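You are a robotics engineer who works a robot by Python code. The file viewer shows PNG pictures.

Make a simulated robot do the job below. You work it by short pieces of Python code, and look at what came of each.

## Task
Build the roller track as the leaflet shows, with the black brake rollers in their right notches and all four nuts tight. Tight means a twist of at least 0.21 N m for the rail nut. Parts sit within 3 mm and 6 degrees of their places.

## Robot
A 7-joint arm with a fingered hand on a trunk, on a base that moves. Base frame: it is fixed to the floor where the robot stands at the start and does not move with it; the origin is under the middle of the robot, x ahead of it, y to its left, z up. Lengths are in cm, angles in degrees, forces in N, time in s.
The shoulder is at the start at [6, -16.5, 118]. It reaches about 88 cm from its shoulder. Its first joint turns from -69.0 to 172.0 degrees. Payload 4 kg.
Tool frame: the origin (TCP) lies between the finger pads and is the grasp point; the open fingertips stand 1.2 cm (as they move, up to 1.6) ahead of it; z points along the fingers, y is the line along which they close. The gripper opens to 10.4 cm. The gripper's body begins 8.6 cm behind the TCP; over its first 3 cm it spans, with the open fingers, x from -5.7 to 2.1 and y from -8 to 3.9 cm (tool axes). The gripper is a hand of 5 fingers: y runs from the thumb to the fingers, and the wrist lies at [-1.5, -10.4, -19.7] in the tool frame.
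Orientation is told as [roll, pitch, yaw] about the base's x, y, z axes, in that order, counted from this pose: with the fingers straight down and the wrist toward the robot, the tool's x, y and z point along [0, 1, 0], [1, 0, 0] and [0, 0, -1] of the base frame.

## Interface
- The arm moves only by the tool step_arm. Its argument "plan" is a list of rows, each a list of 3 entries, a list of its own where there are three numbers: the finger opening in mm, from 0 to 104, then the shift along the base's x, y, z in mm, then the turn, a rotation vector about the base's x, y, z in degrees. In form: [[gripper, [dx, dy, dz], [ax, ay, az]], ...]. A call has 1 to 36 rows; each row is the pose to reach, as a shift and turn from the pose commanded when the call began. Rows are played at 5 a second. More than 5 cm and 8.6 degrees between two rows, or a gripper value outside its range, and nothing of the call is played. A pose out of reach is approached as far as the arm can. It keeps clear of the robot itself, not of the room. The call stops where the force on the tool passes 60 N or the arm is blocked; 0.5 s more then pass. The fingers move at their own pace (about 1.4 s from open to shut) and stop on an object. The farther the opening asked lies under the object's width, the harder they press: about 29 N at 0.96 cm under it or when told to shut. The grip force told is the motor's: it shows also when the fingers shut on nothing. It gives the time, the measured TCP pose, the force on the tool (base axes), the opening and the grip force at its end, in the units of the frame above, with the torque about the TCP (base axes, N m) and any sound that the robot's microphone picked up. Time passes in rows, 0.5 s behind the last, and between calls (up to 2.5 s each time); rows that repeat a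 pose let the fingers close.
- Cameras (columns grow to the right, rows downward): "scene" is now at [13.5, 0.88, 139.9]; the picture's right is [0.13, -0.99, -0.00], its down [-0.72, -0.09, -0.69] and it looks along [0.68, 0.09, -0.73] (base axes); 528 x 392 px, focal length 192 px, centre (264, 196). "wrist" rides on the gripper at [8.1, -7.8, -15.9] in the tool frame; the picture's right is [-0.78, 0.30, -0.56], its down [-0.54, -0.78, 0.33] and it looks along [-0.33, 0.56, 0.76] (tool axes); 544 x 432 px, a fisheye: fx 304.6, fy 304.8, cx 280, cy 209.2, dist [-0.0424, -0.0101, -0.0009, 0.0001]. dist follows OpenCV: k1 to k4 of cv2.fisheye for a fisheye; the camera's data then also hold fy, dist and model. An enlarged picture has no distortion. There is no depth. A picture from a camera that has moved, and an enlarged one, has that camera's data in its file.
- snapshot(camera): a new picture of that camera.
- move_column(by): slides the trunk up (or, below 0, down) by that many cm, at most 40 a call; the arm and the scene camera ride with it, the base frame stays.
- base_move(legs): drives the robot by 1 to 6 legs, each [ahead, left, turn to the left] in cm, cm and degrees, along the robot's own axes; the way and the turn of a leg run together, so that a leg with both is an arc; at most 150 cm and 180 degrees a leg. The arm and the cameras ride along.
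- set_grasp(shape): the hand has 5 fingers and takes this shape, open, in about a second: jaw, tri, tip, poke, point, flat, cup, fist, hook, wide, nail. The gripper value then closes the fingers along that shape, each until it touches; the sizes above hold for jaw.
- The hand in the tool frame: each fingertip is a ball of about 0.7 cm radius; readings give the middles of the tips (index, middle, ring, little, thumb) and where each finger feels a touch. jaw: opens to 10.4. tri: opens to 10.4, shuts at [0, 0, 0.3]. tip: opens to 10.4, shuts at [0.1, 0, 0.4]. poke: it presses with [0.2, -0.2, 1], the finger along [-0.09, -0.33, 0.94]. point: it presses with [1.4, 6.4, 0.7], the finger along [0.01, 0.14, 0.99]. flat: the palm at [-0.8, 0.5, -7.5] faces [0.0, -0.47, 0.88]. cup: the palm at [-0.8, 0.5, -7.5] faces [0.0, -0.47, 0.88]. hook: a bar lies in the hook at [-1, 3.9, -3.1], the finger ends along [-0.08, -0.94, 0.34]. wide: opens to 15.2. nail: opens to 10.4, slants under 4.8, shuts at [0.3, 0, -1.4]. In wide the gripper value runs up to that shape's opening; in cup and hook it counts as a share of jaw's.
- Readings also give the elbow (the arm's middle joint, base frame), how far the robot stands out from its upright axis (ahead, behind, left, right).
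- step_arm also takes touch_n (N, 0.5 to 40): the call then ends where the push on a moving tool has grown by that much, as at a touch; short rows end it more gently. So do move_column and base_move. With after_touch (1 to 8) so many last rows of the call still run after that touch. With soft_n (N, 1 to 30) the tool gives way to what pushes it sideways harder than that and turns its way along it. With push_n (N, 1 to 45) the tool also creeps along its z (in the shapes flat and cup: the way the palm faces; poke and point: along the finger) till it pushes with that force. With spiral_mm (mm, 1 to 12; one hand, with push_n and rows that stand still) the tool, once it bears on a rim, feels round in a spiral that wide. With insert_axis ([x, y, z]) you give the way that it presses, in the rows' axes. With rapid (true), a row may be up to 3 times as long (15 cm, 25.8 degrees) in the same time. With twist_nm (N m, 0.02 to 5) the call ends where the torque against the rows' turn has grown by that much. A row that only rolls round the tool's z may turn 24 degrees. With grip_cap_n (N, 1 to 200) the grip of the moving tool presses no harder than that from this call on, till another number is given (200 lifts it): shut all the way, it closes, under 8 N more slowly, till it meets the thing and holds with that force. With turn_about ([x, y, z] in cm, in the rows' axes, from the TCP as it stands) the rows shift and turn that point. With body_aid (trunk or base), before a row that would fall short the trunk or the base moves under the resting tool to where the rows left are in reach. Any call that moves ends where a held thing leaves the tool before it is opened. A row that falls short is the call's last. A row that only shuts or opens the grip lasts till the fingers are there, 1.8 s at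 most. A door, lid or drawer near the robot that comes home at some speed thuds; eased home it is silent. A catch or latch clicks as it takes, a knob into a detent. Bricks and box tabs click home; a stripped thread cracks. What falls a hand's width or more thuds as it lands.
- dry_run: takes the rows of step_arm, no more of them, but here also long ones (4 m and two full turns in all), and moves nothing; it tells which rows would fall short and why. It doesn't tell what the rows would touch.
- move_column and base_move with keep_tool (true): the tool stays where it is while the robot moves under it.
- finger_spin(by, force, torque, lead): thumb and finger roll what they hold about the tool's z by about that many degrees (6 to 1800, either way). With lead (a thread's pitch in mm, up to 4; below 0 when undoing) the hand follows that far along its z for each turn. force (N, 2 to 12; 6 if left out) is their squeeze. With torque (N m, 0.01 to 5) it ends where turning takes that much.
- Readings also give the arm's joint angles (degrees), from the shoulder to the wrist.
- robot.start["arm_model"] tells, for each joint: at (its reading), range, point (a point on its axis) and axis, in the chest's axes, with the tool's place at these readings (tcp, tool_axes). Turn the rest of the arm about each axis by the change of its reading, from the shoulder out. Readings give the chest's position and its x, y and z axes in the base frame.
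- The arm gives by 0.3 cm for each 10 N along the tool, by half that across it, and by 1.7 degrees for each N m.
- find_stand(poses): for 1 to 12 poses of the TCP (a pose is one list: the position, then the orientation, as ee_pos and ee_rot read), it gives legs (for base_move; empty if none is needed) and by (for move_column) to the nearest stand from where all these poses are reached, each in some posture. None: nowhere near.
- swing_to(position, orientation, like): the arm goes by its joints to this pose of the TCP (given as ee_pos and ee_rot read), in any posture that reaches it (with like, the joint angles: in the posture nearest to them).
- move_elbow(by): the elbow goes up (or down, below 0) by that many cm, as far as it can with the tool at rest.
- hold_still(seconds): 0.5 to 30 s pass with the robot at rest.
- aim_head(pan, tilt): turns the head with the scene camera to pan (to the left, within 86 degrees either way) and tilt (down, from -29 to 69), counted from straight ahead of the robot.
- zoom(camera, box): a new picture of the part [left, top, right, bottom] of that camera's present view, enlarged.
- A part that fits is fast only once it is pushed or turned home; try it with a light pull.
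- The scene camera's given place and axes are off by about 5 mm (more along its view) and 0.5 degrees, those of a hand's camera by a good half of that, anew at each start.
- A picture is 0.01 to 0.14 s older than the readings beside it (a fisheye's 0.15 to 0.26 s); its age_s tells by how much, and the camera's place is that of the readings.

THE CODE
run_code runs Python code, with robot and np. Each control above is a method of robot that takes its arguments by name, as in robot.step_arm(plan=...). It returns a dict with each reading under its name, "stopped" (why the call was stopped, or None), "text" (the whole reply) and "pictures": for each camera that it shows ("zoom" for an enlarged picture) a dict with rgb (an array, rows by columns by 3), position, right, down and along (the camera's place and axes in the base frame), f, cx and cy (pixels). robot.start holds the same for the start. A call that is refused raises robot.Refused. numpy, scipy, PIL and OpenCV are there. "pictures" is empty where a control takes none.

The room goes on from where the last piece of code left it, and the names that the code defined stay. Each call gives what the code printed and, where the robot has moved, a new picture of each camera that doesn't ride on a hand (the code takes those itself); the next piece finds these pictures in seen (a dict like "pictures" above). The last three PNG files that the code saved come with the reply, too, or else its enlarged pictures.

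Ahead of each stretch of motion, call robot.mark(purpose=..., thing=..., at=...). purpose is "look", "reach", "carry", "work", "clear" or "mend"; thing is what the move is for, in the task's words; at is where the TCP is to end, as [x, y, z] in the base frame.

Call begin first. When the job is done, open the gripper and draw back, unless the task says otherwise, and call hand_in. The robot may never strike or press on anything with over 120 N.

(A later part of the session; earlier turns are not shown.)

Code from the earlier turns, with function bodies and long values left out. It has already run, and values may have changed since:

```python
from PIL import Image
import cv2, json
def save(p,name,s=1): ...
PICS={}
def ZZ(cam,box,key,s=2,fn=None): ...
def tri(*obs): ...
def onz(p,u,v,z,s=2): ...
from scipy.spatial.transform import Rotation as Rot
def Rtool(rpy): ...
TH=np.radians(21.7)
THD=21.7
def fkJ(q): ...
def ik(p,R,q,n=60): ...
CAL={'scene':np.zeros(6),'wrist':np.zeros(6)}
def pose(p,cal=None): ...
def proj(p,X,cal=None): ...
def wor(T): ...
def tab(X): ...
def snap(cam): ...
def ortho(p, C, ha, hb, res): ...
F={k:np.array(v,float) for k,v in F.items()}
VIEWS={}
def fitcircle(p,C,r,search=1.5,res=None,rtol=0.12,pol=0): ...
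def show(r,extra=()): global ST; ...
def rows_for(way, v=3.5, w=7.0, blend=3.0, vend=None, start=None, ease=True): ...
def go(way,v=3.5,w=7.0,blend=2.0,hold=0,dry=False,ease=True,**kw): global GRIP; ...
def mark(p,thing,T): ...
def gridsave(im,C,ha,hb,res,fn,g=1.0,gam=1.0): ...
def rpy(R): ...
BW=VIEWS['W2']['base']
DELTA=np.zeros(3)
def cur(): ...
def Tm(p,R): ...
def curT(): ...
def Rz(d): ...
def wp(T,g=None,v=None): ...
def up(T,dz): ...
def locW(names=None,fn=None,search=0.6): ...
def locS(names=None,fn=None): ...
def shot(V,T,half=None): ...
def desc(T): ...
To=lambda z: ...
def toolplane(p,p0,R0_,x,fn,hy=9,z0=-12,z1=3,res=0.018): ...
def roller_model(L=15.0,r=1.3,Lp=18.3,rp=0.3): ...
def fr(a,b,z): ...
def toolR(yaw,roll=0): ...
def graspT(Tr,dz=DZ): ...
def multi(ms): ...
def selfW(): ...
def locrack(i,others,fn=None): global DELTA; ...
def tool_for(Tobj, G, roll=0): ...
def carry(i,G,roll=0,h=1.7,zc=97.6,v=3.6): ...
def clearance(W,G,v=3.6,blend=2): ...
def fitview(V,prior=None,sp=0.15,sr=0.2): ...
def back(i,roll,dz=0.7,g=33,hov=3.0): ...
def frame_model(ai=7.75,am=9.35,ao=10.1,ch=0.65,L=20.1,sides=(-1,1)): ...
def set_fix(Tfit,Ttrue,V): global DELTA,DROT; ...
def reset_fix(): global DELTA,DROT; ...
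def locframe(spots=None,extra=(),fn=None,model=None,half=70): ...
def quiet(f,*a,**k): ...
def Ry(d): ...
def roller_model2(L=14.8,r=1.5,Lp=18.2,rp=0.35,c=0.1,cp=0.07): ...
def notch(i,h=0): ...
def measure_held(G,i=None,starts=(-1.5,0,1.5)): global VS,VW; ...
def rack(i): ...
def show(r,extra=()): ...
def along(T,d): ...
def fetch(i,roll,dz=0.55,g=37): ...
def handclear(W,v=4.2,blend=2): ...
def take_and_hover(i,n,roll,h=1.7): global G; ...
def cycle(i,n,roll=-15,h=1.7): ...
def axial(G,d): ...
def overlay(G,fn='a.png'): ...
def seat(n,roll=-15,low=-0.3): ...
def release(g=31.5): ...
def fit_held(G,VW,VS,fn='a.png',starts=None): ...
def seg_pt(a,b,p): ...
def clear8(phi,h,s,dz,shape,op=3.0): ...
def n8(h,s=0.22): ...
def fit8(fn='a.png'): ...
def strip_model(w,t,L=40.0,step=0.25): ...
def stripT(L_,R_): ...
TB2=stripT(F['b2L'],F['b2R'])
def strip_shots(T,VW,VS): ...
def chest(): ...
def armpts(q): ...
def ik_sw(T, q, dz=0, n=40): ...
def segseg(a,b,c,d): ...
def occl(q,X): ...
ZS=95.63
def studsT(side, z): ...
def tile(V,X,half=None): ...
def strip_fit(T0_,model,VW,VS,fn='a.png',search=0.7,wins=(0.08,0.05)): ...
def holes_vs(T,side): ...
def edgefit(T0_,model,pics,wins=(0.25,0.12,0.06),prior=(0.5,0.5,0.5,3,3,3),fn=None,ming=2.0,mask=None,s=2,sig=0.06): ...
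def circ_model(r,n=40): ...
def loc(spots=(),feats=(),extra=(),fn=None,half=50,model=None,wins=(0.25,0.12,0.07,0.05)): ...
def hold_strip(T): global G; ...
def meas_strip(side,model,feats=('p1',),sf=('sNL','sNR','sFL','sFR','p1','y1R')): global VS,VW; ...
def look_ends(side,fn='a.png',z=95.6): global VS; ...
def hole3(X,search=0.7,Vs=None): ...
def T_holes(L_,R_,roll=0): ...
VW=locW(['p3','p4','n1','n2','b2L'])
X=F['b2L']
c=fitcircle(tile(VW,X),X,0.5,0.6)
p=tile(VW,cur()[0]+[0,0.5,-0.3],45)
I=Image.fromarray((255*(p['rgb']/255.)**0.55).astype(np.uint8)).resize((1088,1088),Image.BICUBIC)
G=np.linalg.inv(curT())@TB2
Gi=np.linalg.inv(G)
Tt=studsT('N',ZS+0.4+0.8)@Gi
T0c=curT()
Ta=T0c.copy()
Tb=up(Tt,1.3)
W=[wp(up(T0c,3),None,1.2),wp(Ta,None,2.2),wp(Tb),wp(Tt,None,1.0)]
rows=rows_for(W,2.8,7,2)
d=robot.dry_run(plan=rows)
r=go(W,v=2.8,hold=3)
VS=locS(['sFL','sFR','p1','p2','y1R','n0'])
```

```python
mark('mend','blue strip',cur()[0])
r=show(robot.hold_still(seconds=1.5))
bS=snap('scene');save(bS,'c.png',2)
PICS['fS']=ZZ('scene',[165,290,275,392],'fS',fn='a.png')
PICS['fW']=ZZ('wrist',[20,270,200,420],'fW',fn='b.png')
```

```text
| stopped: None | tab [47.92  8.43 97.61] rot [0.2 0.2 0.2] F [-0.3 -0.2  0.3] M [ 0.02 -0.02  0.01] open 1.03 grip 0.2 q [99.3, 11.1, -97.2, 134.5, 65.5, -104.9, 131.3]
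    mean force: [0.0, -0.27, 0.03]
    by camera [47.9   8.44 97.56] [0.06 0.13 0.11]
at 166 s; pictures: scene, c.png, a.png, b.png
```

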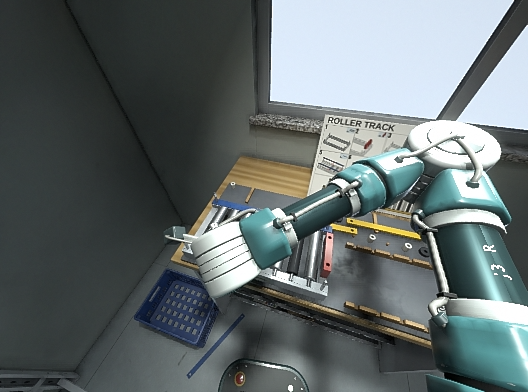

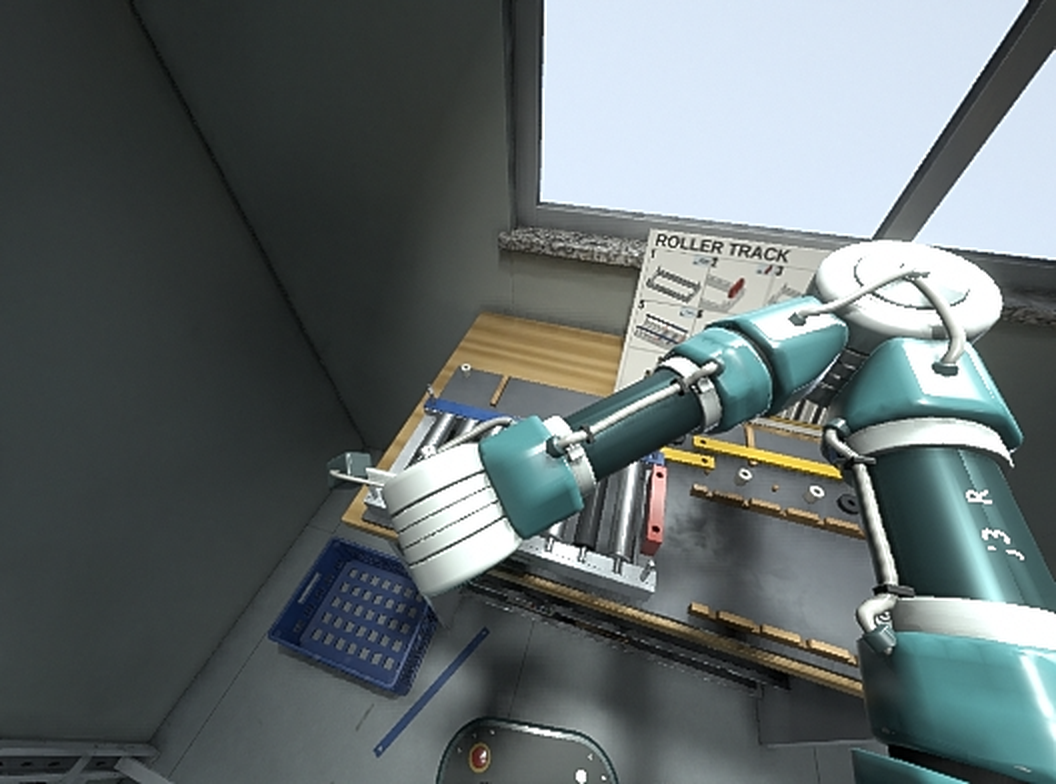

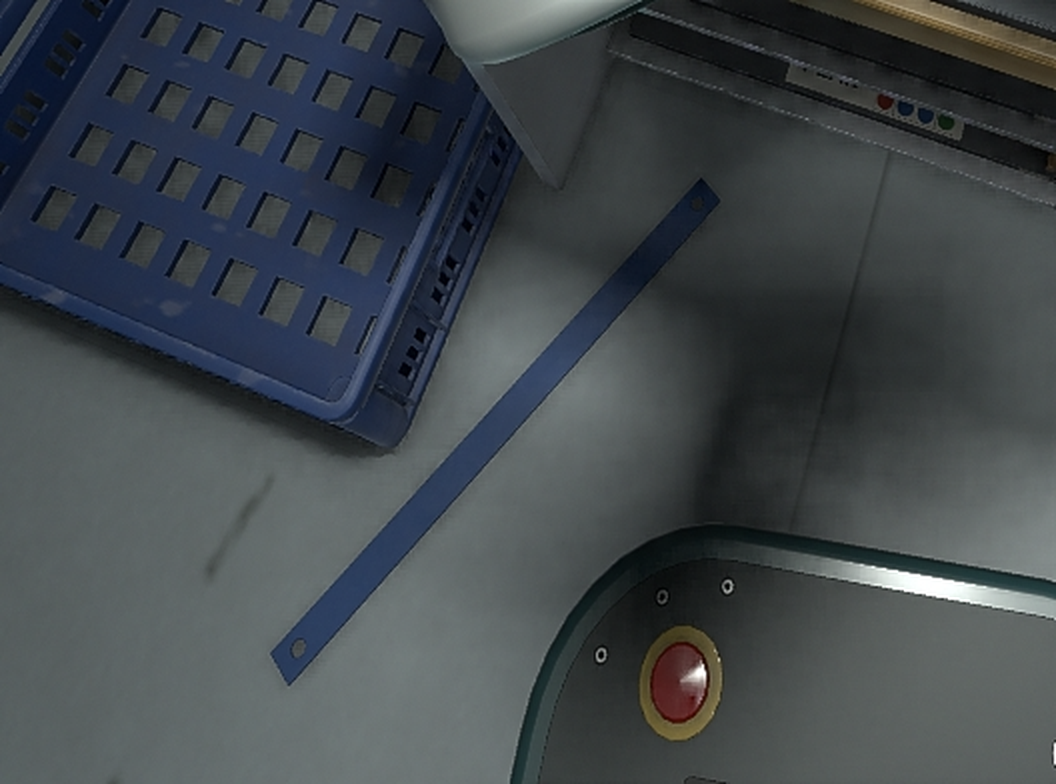

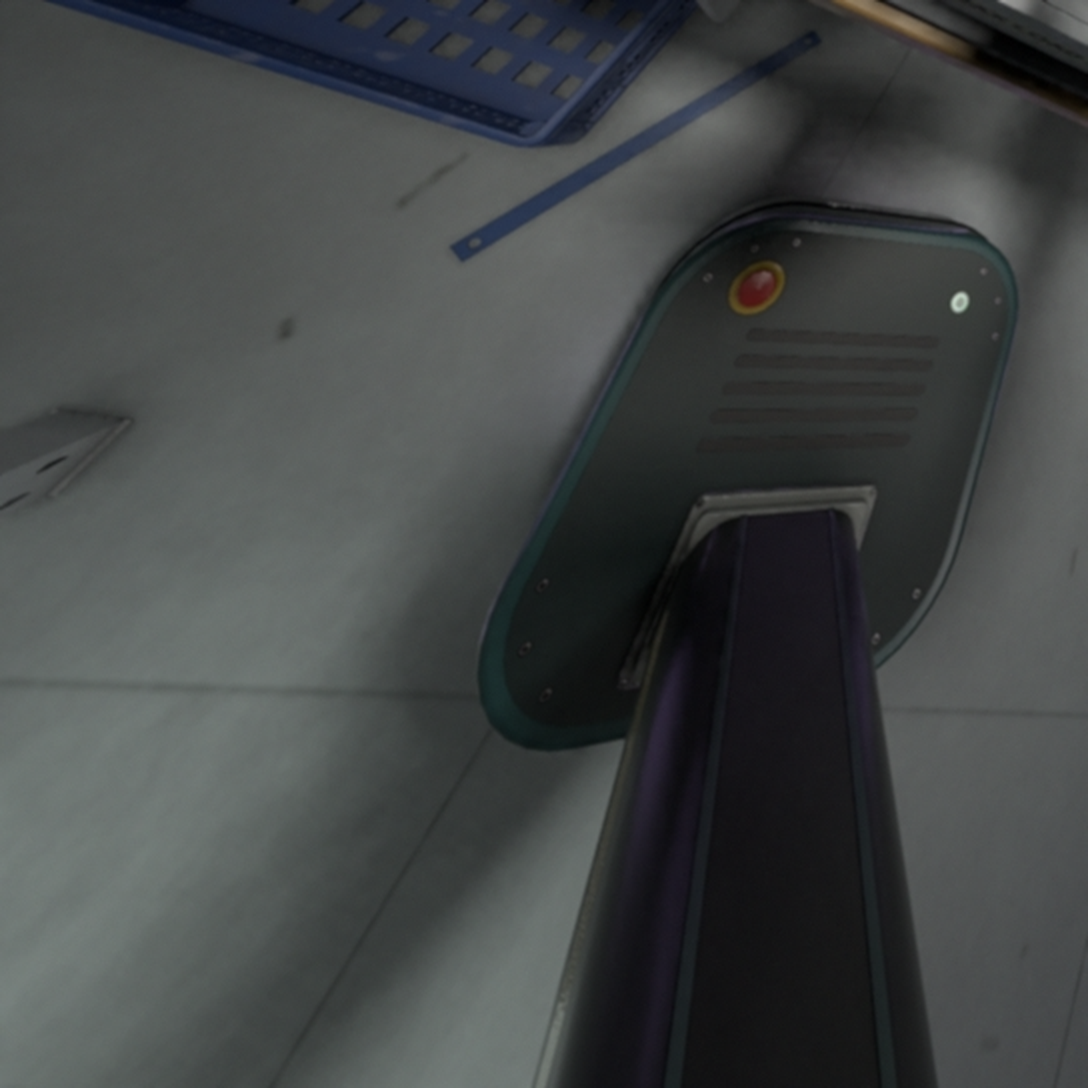

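```python
for k,(a,b) in {'holeFar':((698,202),(811,41)),'holeNear':((298,648),(474,243)),'crate_bot':((390,450),(575,143)),'crate_top':((340,422),(530,145))}.items():
    X,e=tri(('fS',*a),('fW',*b));print(k,tab(X),np.round(e,2),tab(onz('fS',*a,0.4)),tab(onz('fW',*b,0.4)))
print('panel foot',tab(onz('fS',558,190,0)),tab(onz('fS',612,52,0)));print('crate right edge far',tab(onz('fS',525,160,0)))
print('shelf foot',tab(onz('fW',130,420,0)),tab(onz('fW',52,497,0)))
PICS['full']=bS
for k,(u,v) in {'wall1':(150,745),'wall2':(375,450),'wall3':(290,560),'rpanel':(760,743),'rp2':(850,745)}.items():print(k,tab(onz('full',u,v,0)))
print('base',tab([*ST['robot x, y, heading'][:2],0]),ST['robot x, y, heading'][2]-THD)
def fishray(p,u,v):
    x=(u-p['cx'])/p['f'];y=(v-p['cy'])/p['fy'];td=np.hypot(x,y);th=td;k=p['dist']
    for _ in range(20):th=td/(1+k[0]*th**2+k[1]*th**4+k[2]*th**6+k[3]*th**8)
    o,R=pose(p);return o,R@np.array([np.sin(th)*x/td,np.sin(th)*y/td,np.cos(th)])
def floor_map(bases,fn,C=(0,0,0),h=130,res=0.25):
    out=[]
    for b in bases:
        n=int(2*h/res);aa=C[0]+h-(np.arange(n)+.5)*res;bb=C[1]+h-(np.arange(n)+.5)*res;A,B=np.meshgrid(aa,bb,indexing='ij');Xw=wor(np.stack([A,B,0*A],-1))
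        o,R=pose(b);uv=(proj(b,Xw)-.5).astype(np.float32);im=cv2.remap(b['rgb'],uv[...,0],uv[...,1],cv2.INTER_LINEAR);d=Xw-o;im[(d@R[:,2])/np.linalg.norm(d,axis=-1)<0.35]=0;out.append(im)
    gridsave(out[0],C,h,h,res,fn,g=20,gam=0.7)
floor_map([VIEWS['W2']['base']],'a.png');floor_map([BW],'b.png');floor_map([VIEWS['S0']['base']],'c.png')
```

```text
holeFar [50.94 20.75  2.99] [0.13 0.13] [51.24 21.22  0.4 ] [51.31 20.8   0.4 ]
holeNear [17.95 37.35  0.79] [0.06 0.06] [17.89 37.5   0.4 ] [17.91 37.38  0.4 ]
crate_bot [29.59 36.42  1.72] [0.3 0.3] [29.4  37.01  0.4 ] [29.66 36.43  0.4 ]
crate_top [29.62 36.98 14.99] [0.04 0.04] [29.72 41.46  0.4 ] [28.06 40.09  0.4 ]
panel foot [48.57 32.63 -0.  ] [59.54 32.78  0.  ]
crate right edge far [49.71 36.23  0.  ]
shelf foot [-0.13 48.98  0.  ] [-5.34 48.86  0.  ]
wall1 [-0.49 97.14  0.  ]
wall2 [101.27  93.75   0.  ]
wall3 [50.95 95.79  0.  ]
rpanel [ 50.12 -59.19   0.  ]
rp2 [ 57.06 -82.1    0.  ]
base [14.93 -3.76  0.  ] 10.0
at 166 s; pictures: a.png, b.png, c.png
```

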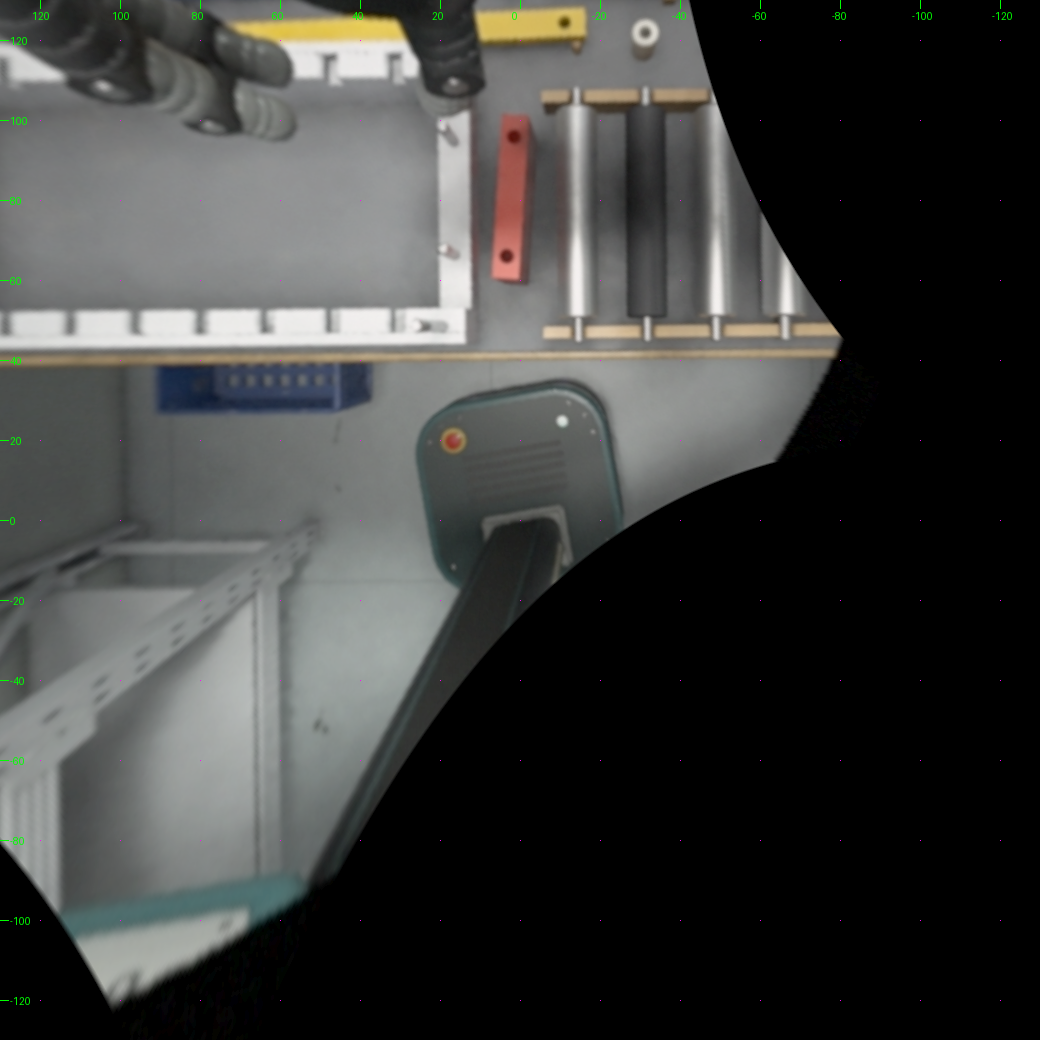

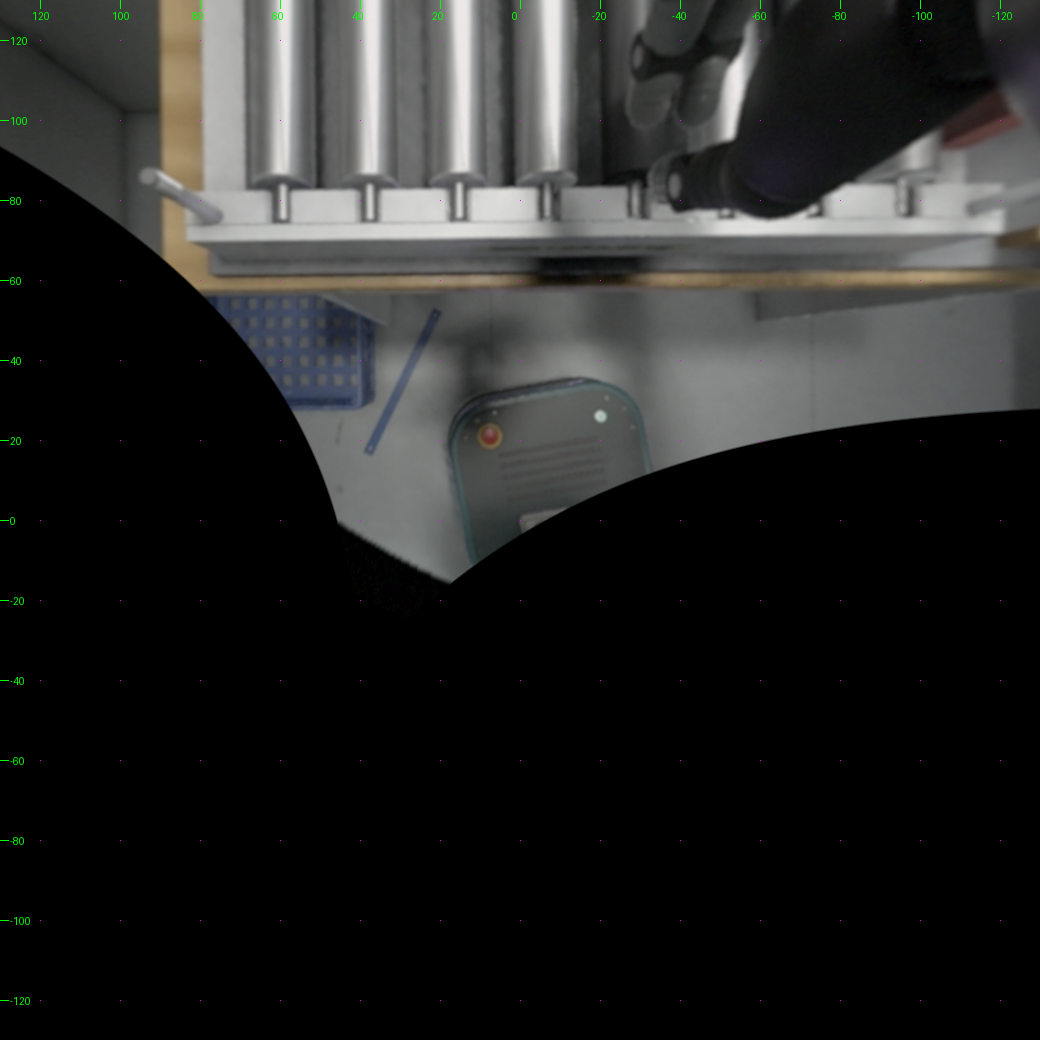

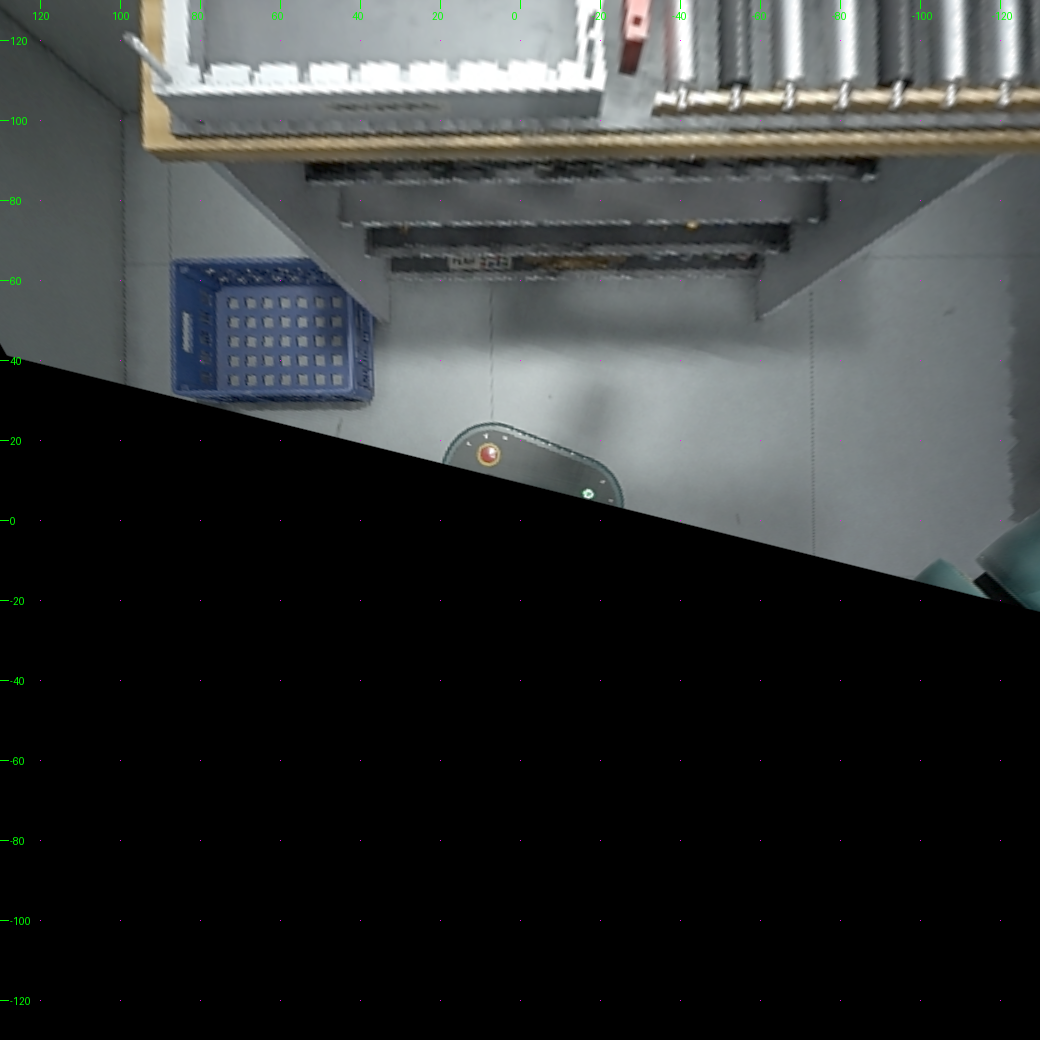

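```python
import inspect
s=snap('scene');save(s,'s.png',2);w_=snap('wrist');save(w_,'w.png',2)
print(ST['text'])
print(DELTA,CAL)
print(robot.start['text'])
```

```text
clock: 166.4
ee_pos: [41.41, 25.55, 97.61]
ee_rot: [0.2, 0.2, 21.9]
wrist_force: [-0.2, -0.3, 0.3]
mean force: [0.0, -0.27, 0.03]
moment: [0.03, -0.01, 0.01]
opening: 1.03
finger_force: 0.2
shape: tri
fingertips: [[0.76, 1.19, 0.35], [-0.82, 1.16, 0.42], [-2.52, -0.68, -5.65], [-3.61, -0.81, -6.18], [0.01, -1.37, 0.29]]
joint angles: [99.3, 11.1, -97.2, 134.5, 65.5, -104.9, 131.3]
elbow: [59.67, 4.88, 123.19]
trunk travel left (down, up): [-67.4, 23.6]
robot x, y, heading: [15.26, 2.03, 31.7]
stands out: [46.8, 24.0, 24.0, 28.4]
chest position: [15.32, 1.98, 117.79]
chest axes: [[0.8505, 0.526, -0.0023], [-0.526, 0.8505, 0.0011], [0.0025, 0.0003, 1.0]]
head pan, tilt: [7.4, 46.6]
[ 0.01 -0.01  0.03] {'scene': array([ 0.86, -0.68,  0.02,  0.31, -0.36, -0.19]), 'wrist': array([ 0.15,  0.46,  0.94, -0.19,  0.05, -0.26])}
clock: 0.0
ee_pos: [39.83, 6.07, 120.69]
ee_rot: [0.2, 0.1, 0.0]
wrist_force: [-0.2, 0.4, -0.6]
moment: [0.01, 0.0, 0.0]
opening: 10.36
finger_force: 0.1
shape: jaw
fingertips: [[0.57, 5.81, 0.29], [-1.1, 5.94, 0.42], [-2.81, 5.8, 0.04], [-4.25, 5.66, -1.87], [-0.07, -5.92, 0.24]]
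joint angles: [111.8, 17.7, -67.2, 115.6, 84.1, -112.3, 93.7]
elbow: [36.27, -25.16, 130.97]
trunk travel left (down, up): [-67.5, 23.5]
robot x, y, heading: [-0.04, -0.35, 0.0]
stands out: [47.5, 24.0, 24.0, 32.0]
chest position: [0.23, -0.15, 117.97]
chest axes: [[1.0, 0.0, -0.0024], [0.0, 1.0, 0.0013], [0.0024, -0.0013, 1.0]]
head pan, tilt: [7.4, 46.6]
at 166 s; pictures: s.png, w.png
```

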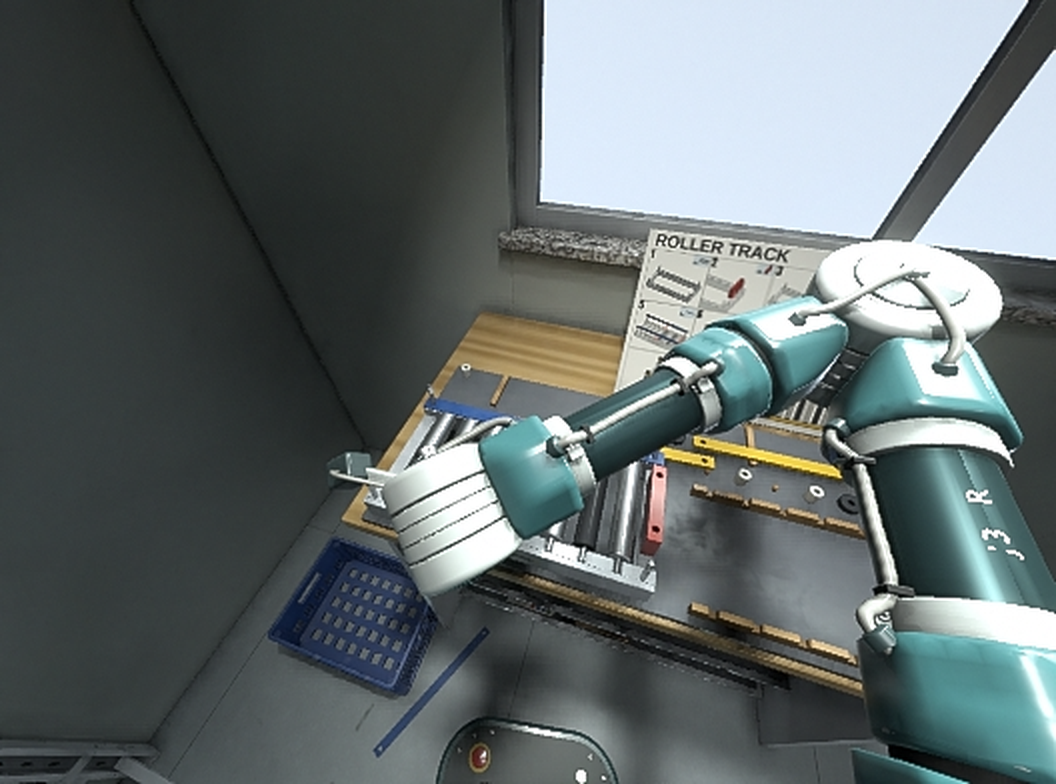

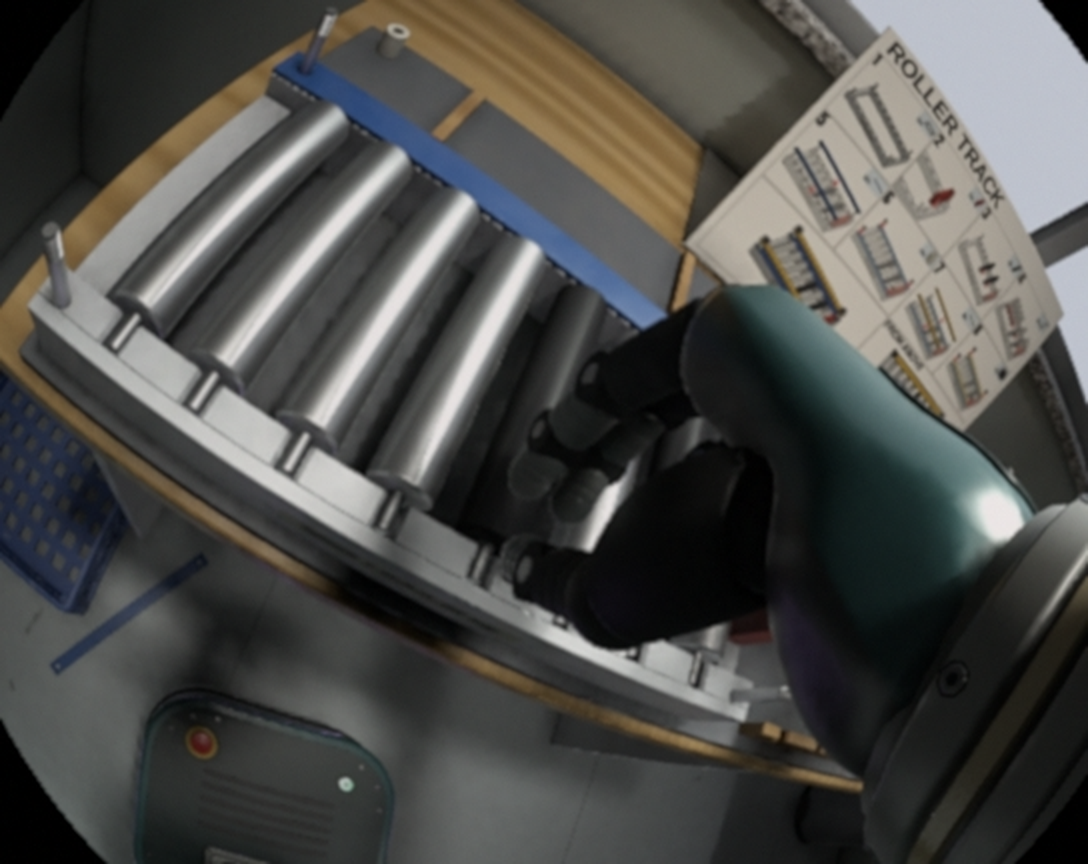

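```python
robot.mark(purpose='look',thing='floor behind the robot, before fetching the dropped blue strip',at=[round(x,1) for x in ST['ee_pos']])
s_front=snap('scene')
r=robot.aim_head(pan=86,tilt=42);print(r['stopped'],r['head pan, tilt'])
s_left=snap('scene');save(s_left,'a.png',2)
floor_map([s_left],'b.png',C=(0,0,0),h=130,res=0.25)
```

```text
None [85.9, 41.9]
at 168 s; pictures: scene, a.png, b.png
```

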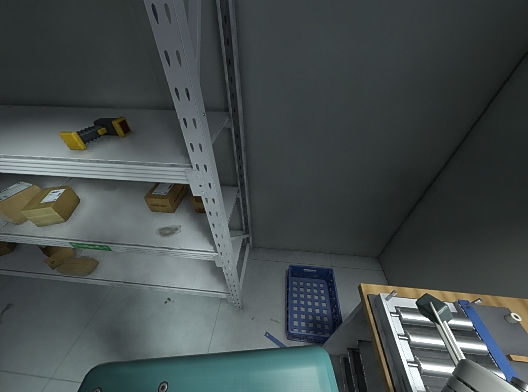

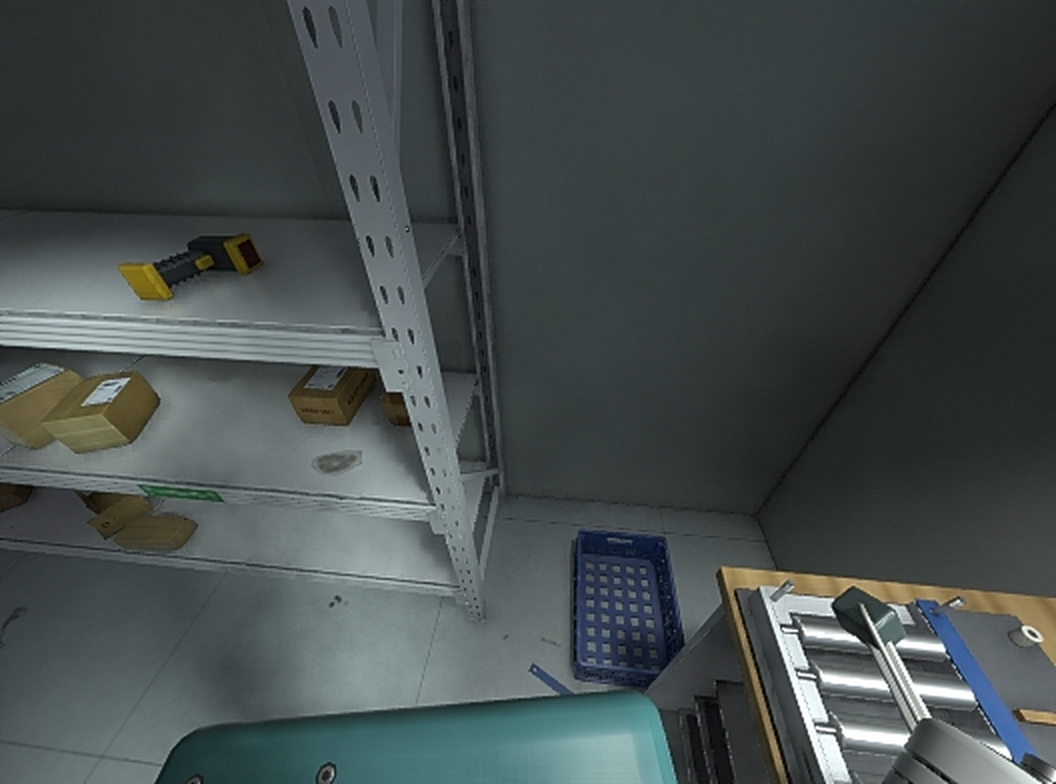

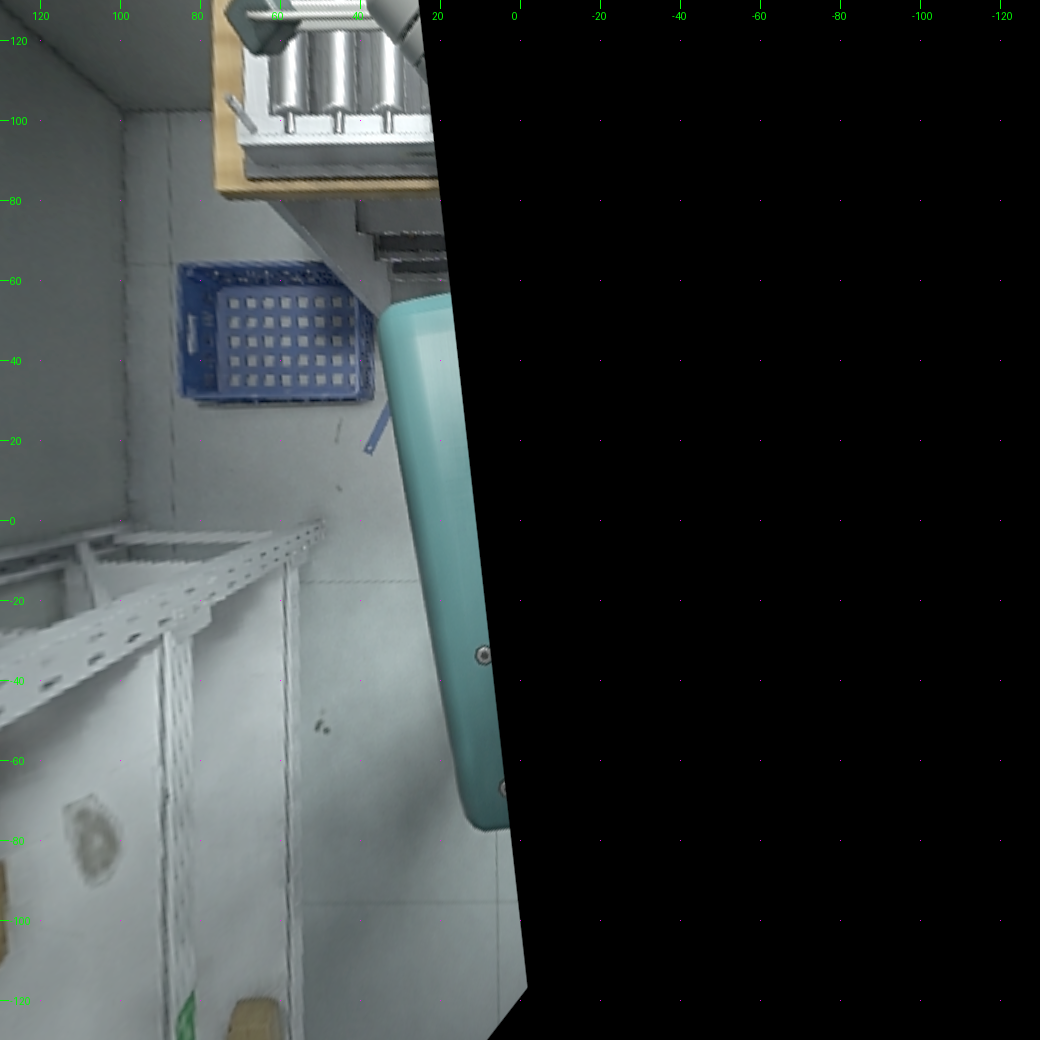

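```python
qn=np.array(ST['joint angles']);print(qn)
p,R,J,P=fkJ(qn);print(P,p)
Sc=np.array([34.6,29.2,0.4]);syaw=63.8
def Rz2(h):return Rot.from_euler('z',h,degrees=True).as_matrix()
def follow(q,p1,R1,n=20):
    p0,R0_,_,_=fkJ(q);rv=Rot.from_matrix(R1@R0_.T).as_rotvec();out=[]
    for t in np.linspace(0,1,n+1)[1:]:
        q,e,P=ik(p0+(p1-p0)*t,Rot.from_rotvec(rv*t).as_matrix()@R0_,q,n=20);out.append((q,e,P))
    return out
for st in [(-3,-8,55,60),(-3,-8,64,60),(-3,-8,45,60),(-6,-4,50,58),(-4,-6,58,56),(-4,-6,58,64)]:
    a,b,h,z=st;Rh=Rz2(h);c=np.array([a,b,z])
    Pt=c+P@Rh.T
    o=follow(qn,Rh.T@(Sc-c),Rh.T@Rtool([0,0,syaw]))
    q,e,Pe=o[-1]
    print(st,'elbow now',Pt[3].round(0),'hand',(c+Rh@p).round(0),'| strip rel',(Rh.T@(Sc-c)).round(0),'q',q.round(0),round(e,2),'elbow',(c+Pe@Rh.T)[3].round(0),'max a',max((c+x[2]@Rh.T)[:,0].max() for x in o).round(0))
z=robot.zoom(camera='scene',box=[230,270,400,392])['pictures']['zoom'];save(z,'a.png',2)
```

```text
[  99.3   11.1  -97.2  134.5   65.5 -104.9  131.3]
[[  5.72  -9.35   0.02]
 [  5.72 -16.35   0.03]
 [ 15.59 -18.31   1.67]
 [ 39.04 -20.94   5.32]
 [ 35.3  -11.36   3.58]
 [ 23.78   6.68  -0.33]
 [ 27.05   6.11  -4.72]] [ 34.35   6.35 -20.04]
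(-3, -8, 55, 60) elbow now [37. 12. 65.] hand [11. 24. 40.] | strip rel [ 52.  -9. -60.] q [ 28.  31. -66.  77.   9. -41.  56.] 0.0 elbow [ 35. -10.  34.] max a 43.0
(-3, -8, 64, 60) elbow now [33. 18. 65.] hand [ 6. 26. 40.] | strip rel [ 50. -17. -60.] q [ 23.  39. -62.  82.   6. -41.  64.] 0.0 elbow [37. -9. 35.] max a 42.0
(-3, -8, 45, 60) elbow now [39.  5. 65.] hand [17. 21. 40.] | strip rel [ 53.  -0. -60.] q [ 32.  21. -69.  71.  11. -40.  48.] 0.0 elbow [ 32. -10.  33.] max a 43.0
(-6, -4, 50, 58) elbow now [35. 12. 63.] hand [11. 26. 38.] | strip rel [ 52. -10. -58.] q [ 29.  34. -67.  82.  13. -41.  51.] 0.0 elbow [ 33. -10.  33.] max a 41.0
(-4, -6, 58, 56) elbow now [34. 16. 61.] hand [ 9. 26. 36.] | strip rel [ 50. -14. -56.] q [ 27.  41. -65.  90.  11. -45.  60.] 0.0 elbow [ 37. -10.  32.] max a 42.0
(-4, -6, 58, 64) elbow now [34. 16. 69.] hand [ 9. 26. 44.] | strip rel [ 50. -14. -64.] q [ 23.  32. -63.  72.   4. -34.  59.] 0.0 elbow [34. -8. 37.] max a 42.0
at 168 s; pictures: a.png
```

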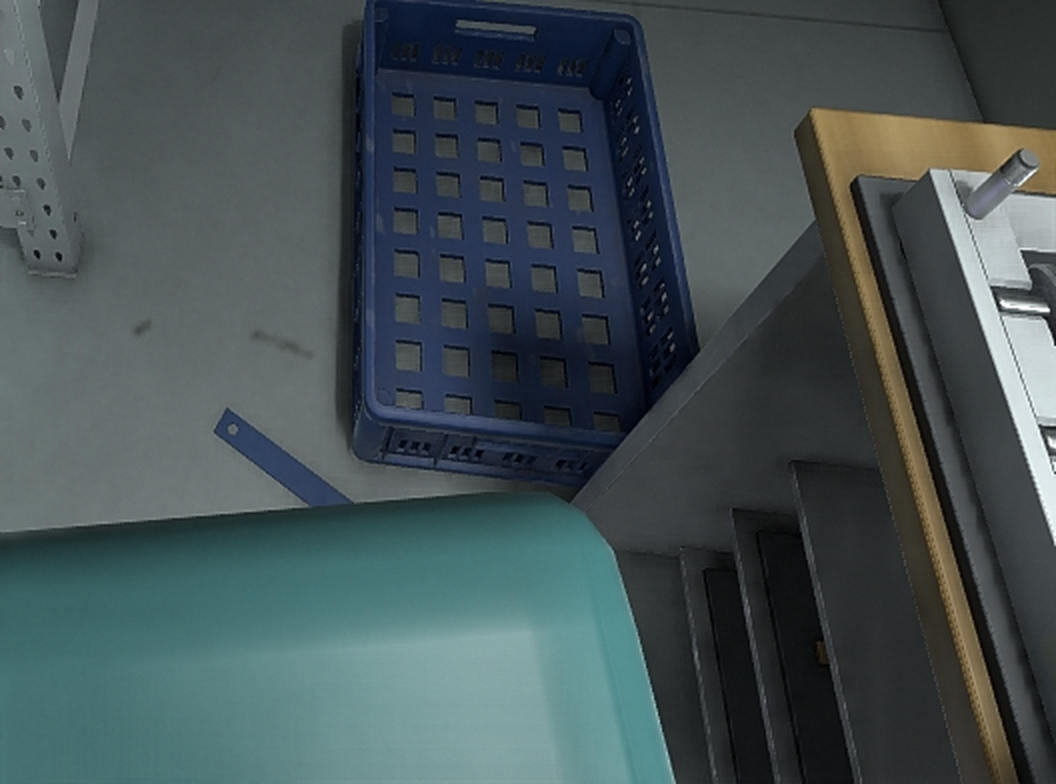

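```python
def stand_now():
    x,y,h=ST['robot x, y, heading'];t=tab([x,y,0]);return np.array([t[0],t[1],h-np.degrees(TH)])
def leg_to(a,b,h):
    s=stand_now();th=np.radians(h-s[2]);d=Rz2(-s[2])@np.array([a-s[0],b-s[1],0])
    k=1 if abs(th)<1e-6 else (th/2)/np.sin(th/2);v=k*Rz2(-np.degrees(th)/2)@d
    return [round(float(v[0]),1),round(float(v[1]),1),round(float(np.degrees(th)),1)]
print(TH,stand_now());leg=leg_to(-6,-6,60);print(leg)
robot.mark(purpose='mend',thing='blue strip that fell on the floor',at=[round(float(x),1) for x in wor([34.6,29.2,0.4])])
robot.aim_head(pan=0,tilt=48)
r=robot.base_move(legs=[leg]);print(r['text'])
```

```text
0.3787364476827695 [14.93 -3.76 10.  ]
[-19.0, 10.5, 50.0]
clock: 173.1
ee_pos: [-4.46, 27.41, 97.62]
ee_rot: [0.1, 0.2, 71.5]
wrist_force: [0.3, 0.1, 0.4]
moment: [0.03, 0.0, 0.02]
opening: 1.03
finger_force: 0.0
shape: tri
fingertips: [[0.76, 1.19, 0.35], [-0.82, 1.16, 0.42], [-2.52, -0.68, -5.65], [-3.61, -0.81, -6.18], [0.01, -1.37, 0.29]]
joint angles: [99.3, 11.1, -97.2, 134.5, 65.5, -105.0, 131.4]
elbow: [22.96, 27.79, 122.99]
trunk travel left (down, up): [-67.3, 23.7]
robot x, y, heading: [-3.96, -7.83, 81.7]
stands out: [46.8, 24.0, 24.0, 28.4]
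chest position: [-3.26, -7.72, 117.84]
chest axes: [[0.149, 0.9888, -0.0027], [-0.9888, 0.149, 0.0013], [0.0017, 0.0024, 1.0]]
head pan, tilt: [0.0, 47.9]
at 173 s; pictures: scene
```

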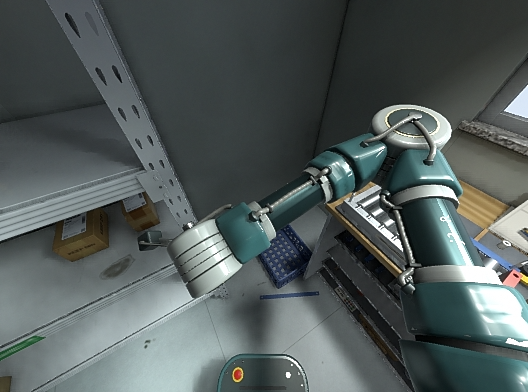

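```python
show(r);print(stand_now(),armpts(ST['joint angles']))
S1=snap('scene')
z1=ZZ('scene',[245,240,345,314],'fl1',2,'a.png')
print(z1['f'],z1['rgb'].shape)
im=ortho(z1,[34.6,33,0.4],25,25,0.05);gridsave(im,[34.6,33,0.4],25,25,0.05,'b.png',g=5,gam=0.7)
```

```text
| stopped: None | tab [ 5.99 27.12 97.62] rot [ 0.1  0.2 49.8] F [ 0.32 -0.02  0.4 ] M [ 0.03 -0.01  0.02] open 1.03 grip 0.0 q [99.3, 11.1, -97.2, 134.5, 65.5, -105.0, 131.4]
    by camera [ 6.09 27.16 97.67] [ 0.08  0.2  49.8 ]
[-6.57 -5.81 60.  ] (array([[  5.07,  -5.74, 117.83],
       [ 11.12,  -9.27, 117.83],
       [ 17.79,  -1.73, 119.44],
       [ 31.89,  17.21, 123.03],
       [ 21.72,  18.8 , 121.31],
       [  0.34,  17.94, 117.45],
       [  2.47,  20.46, 113.06]]), array([ 5.93, 26.87, 97.73]))
1013.0 (392, 528, 3)
at 173 s; pictures: a.png, b.png
```

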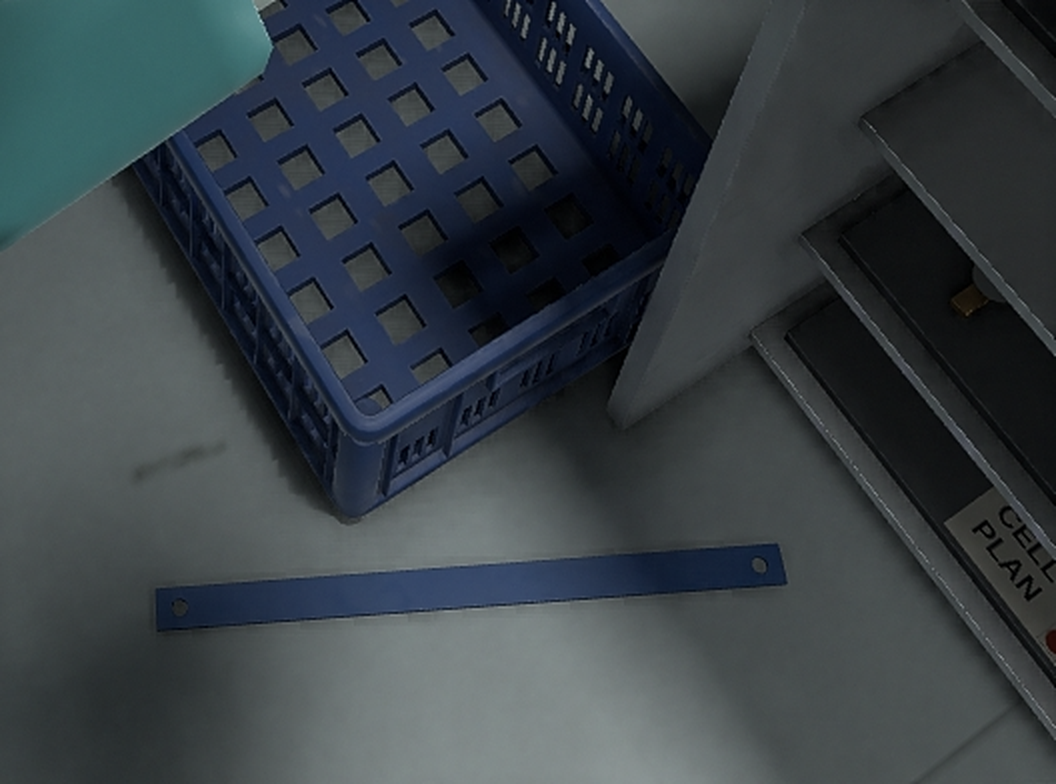

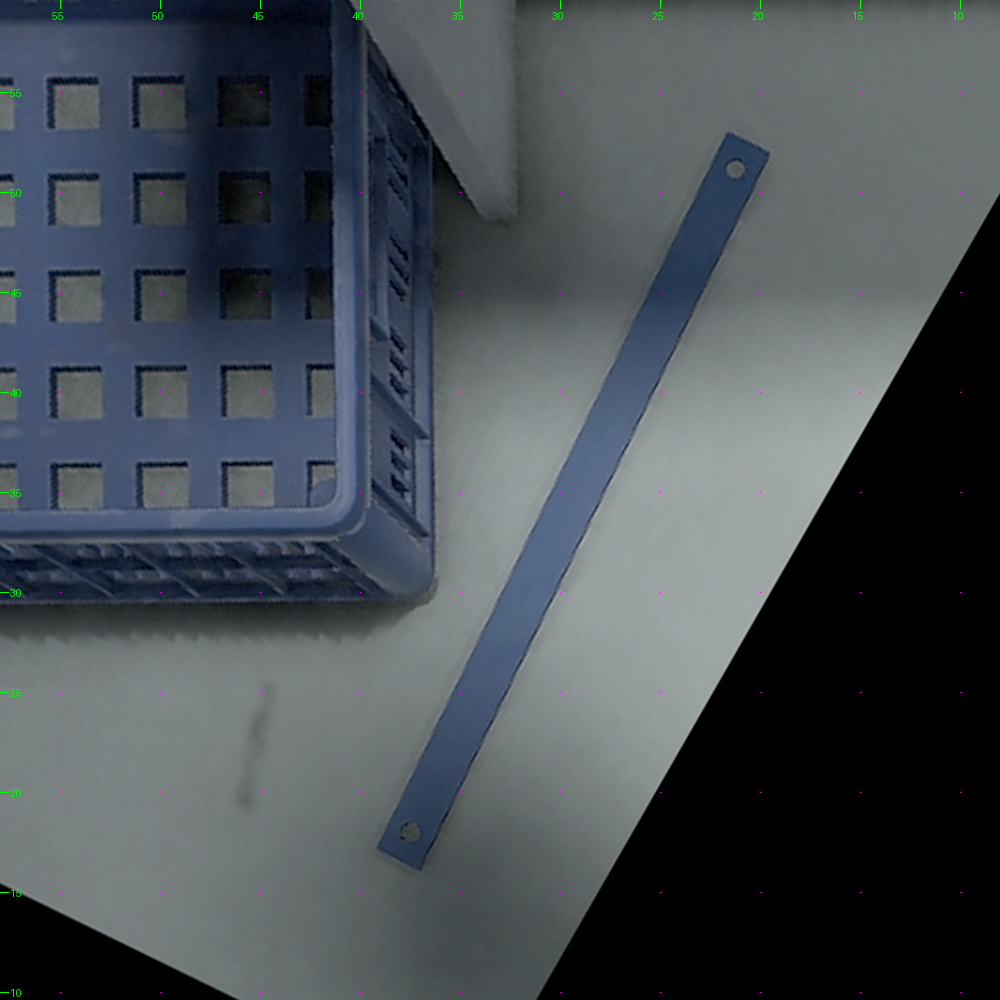

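```python
HL=np.array([18.0,37.45,0.4]);HR=np.array([51.2,21.2,0.4])
for X in (HL,HR):print(fitcircle(z1,X,0.5,0.8))
robot.mark(purpose='mend',thing='blue strip that fell on the floor',at=[round(float(x),1) for x in wor([34.6,29.3,0.4])])
r=show(robot.set_grasp(shape='nail'),('fingertips',));GRIP=104
r=show(robot.move_column(by=-40),('trunk','chest'))
if not r['stopped']:
    r=show(robot.move_column(by=-18),('trunk','chest'))
save(BW,'w.png',2)
```

```text
[17.95 37.44  0.45  0.68]
[51.13 21.23  0.43  0.71]
| stopped: None | tab [ 5.98 27.11 97.62] rot [ 0.1  0.2 49.8] F [0.33 0.3  0.5 ] M [-0.01  0.    0.04] open 9.42 grip 0.0 q [99.3, 11.0, -97.1, 134.5, 65.6, -105.0, 131.4]
    fingertips: [[0.12, 5.65, 0.34], [-0.87, -0.44, -4.61], [-2.52, -0.68, -5.65], [-3.61, -0.81, -6.18], [-0.04, -5.8, 0.23]]
    by camera [ 6.11 27.17 97.64] [ 0.05  0.03 49.77]
| stopped: None | tab [ 5.91 27.02 57.79] rot [ 0.1  0.2 49.8] F [-0.78  0.2  -0.5 ] M [-0.01  0.03  0.  ] open 9.54 grip 0.1 q [99.5, 11.0, -97.0, 134.5, 65.7, -105.0, 131.3]
    trunk travel left (down, up): [-27.3, 63.7]
    chest position: [-3.43, -7.73, 77.75]
    chest axes: [[0.1487, 0.9889, -0.0023], [-0.9889, 0.1487, 0.001], [0.0014, 0.0021, 1.0]]
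    by camera [ 5.9  27.09 57.75] [ 0.14  0.11 49.95]
| stopped: None | tab [ 5.91 27.06 39.75] rot [ 0.1  0.1 49.9] F [0.97 0.26 0.1 ] M [0.01 0.04 0.02] open 9.54 grip 0.1 q [99.3, 11.0, -97.5, 134.4, 65.3, -104.7, 131.4]
    trunk travel left (down, up): [-9.3, 81.7]
    chest position: [-3.43, -7.7, 59.99]
    chest axes: [[0.1487, 0.9889, -0.0023], [-0.9889, 0.1487, 0.0011], [0.0014, 0.0021, 1.0]]
    by camera [ 5.98 27.05 39.65] [ 0.07  0.08 49.9 ]
at 182 s; pictures: scene, w.png
```

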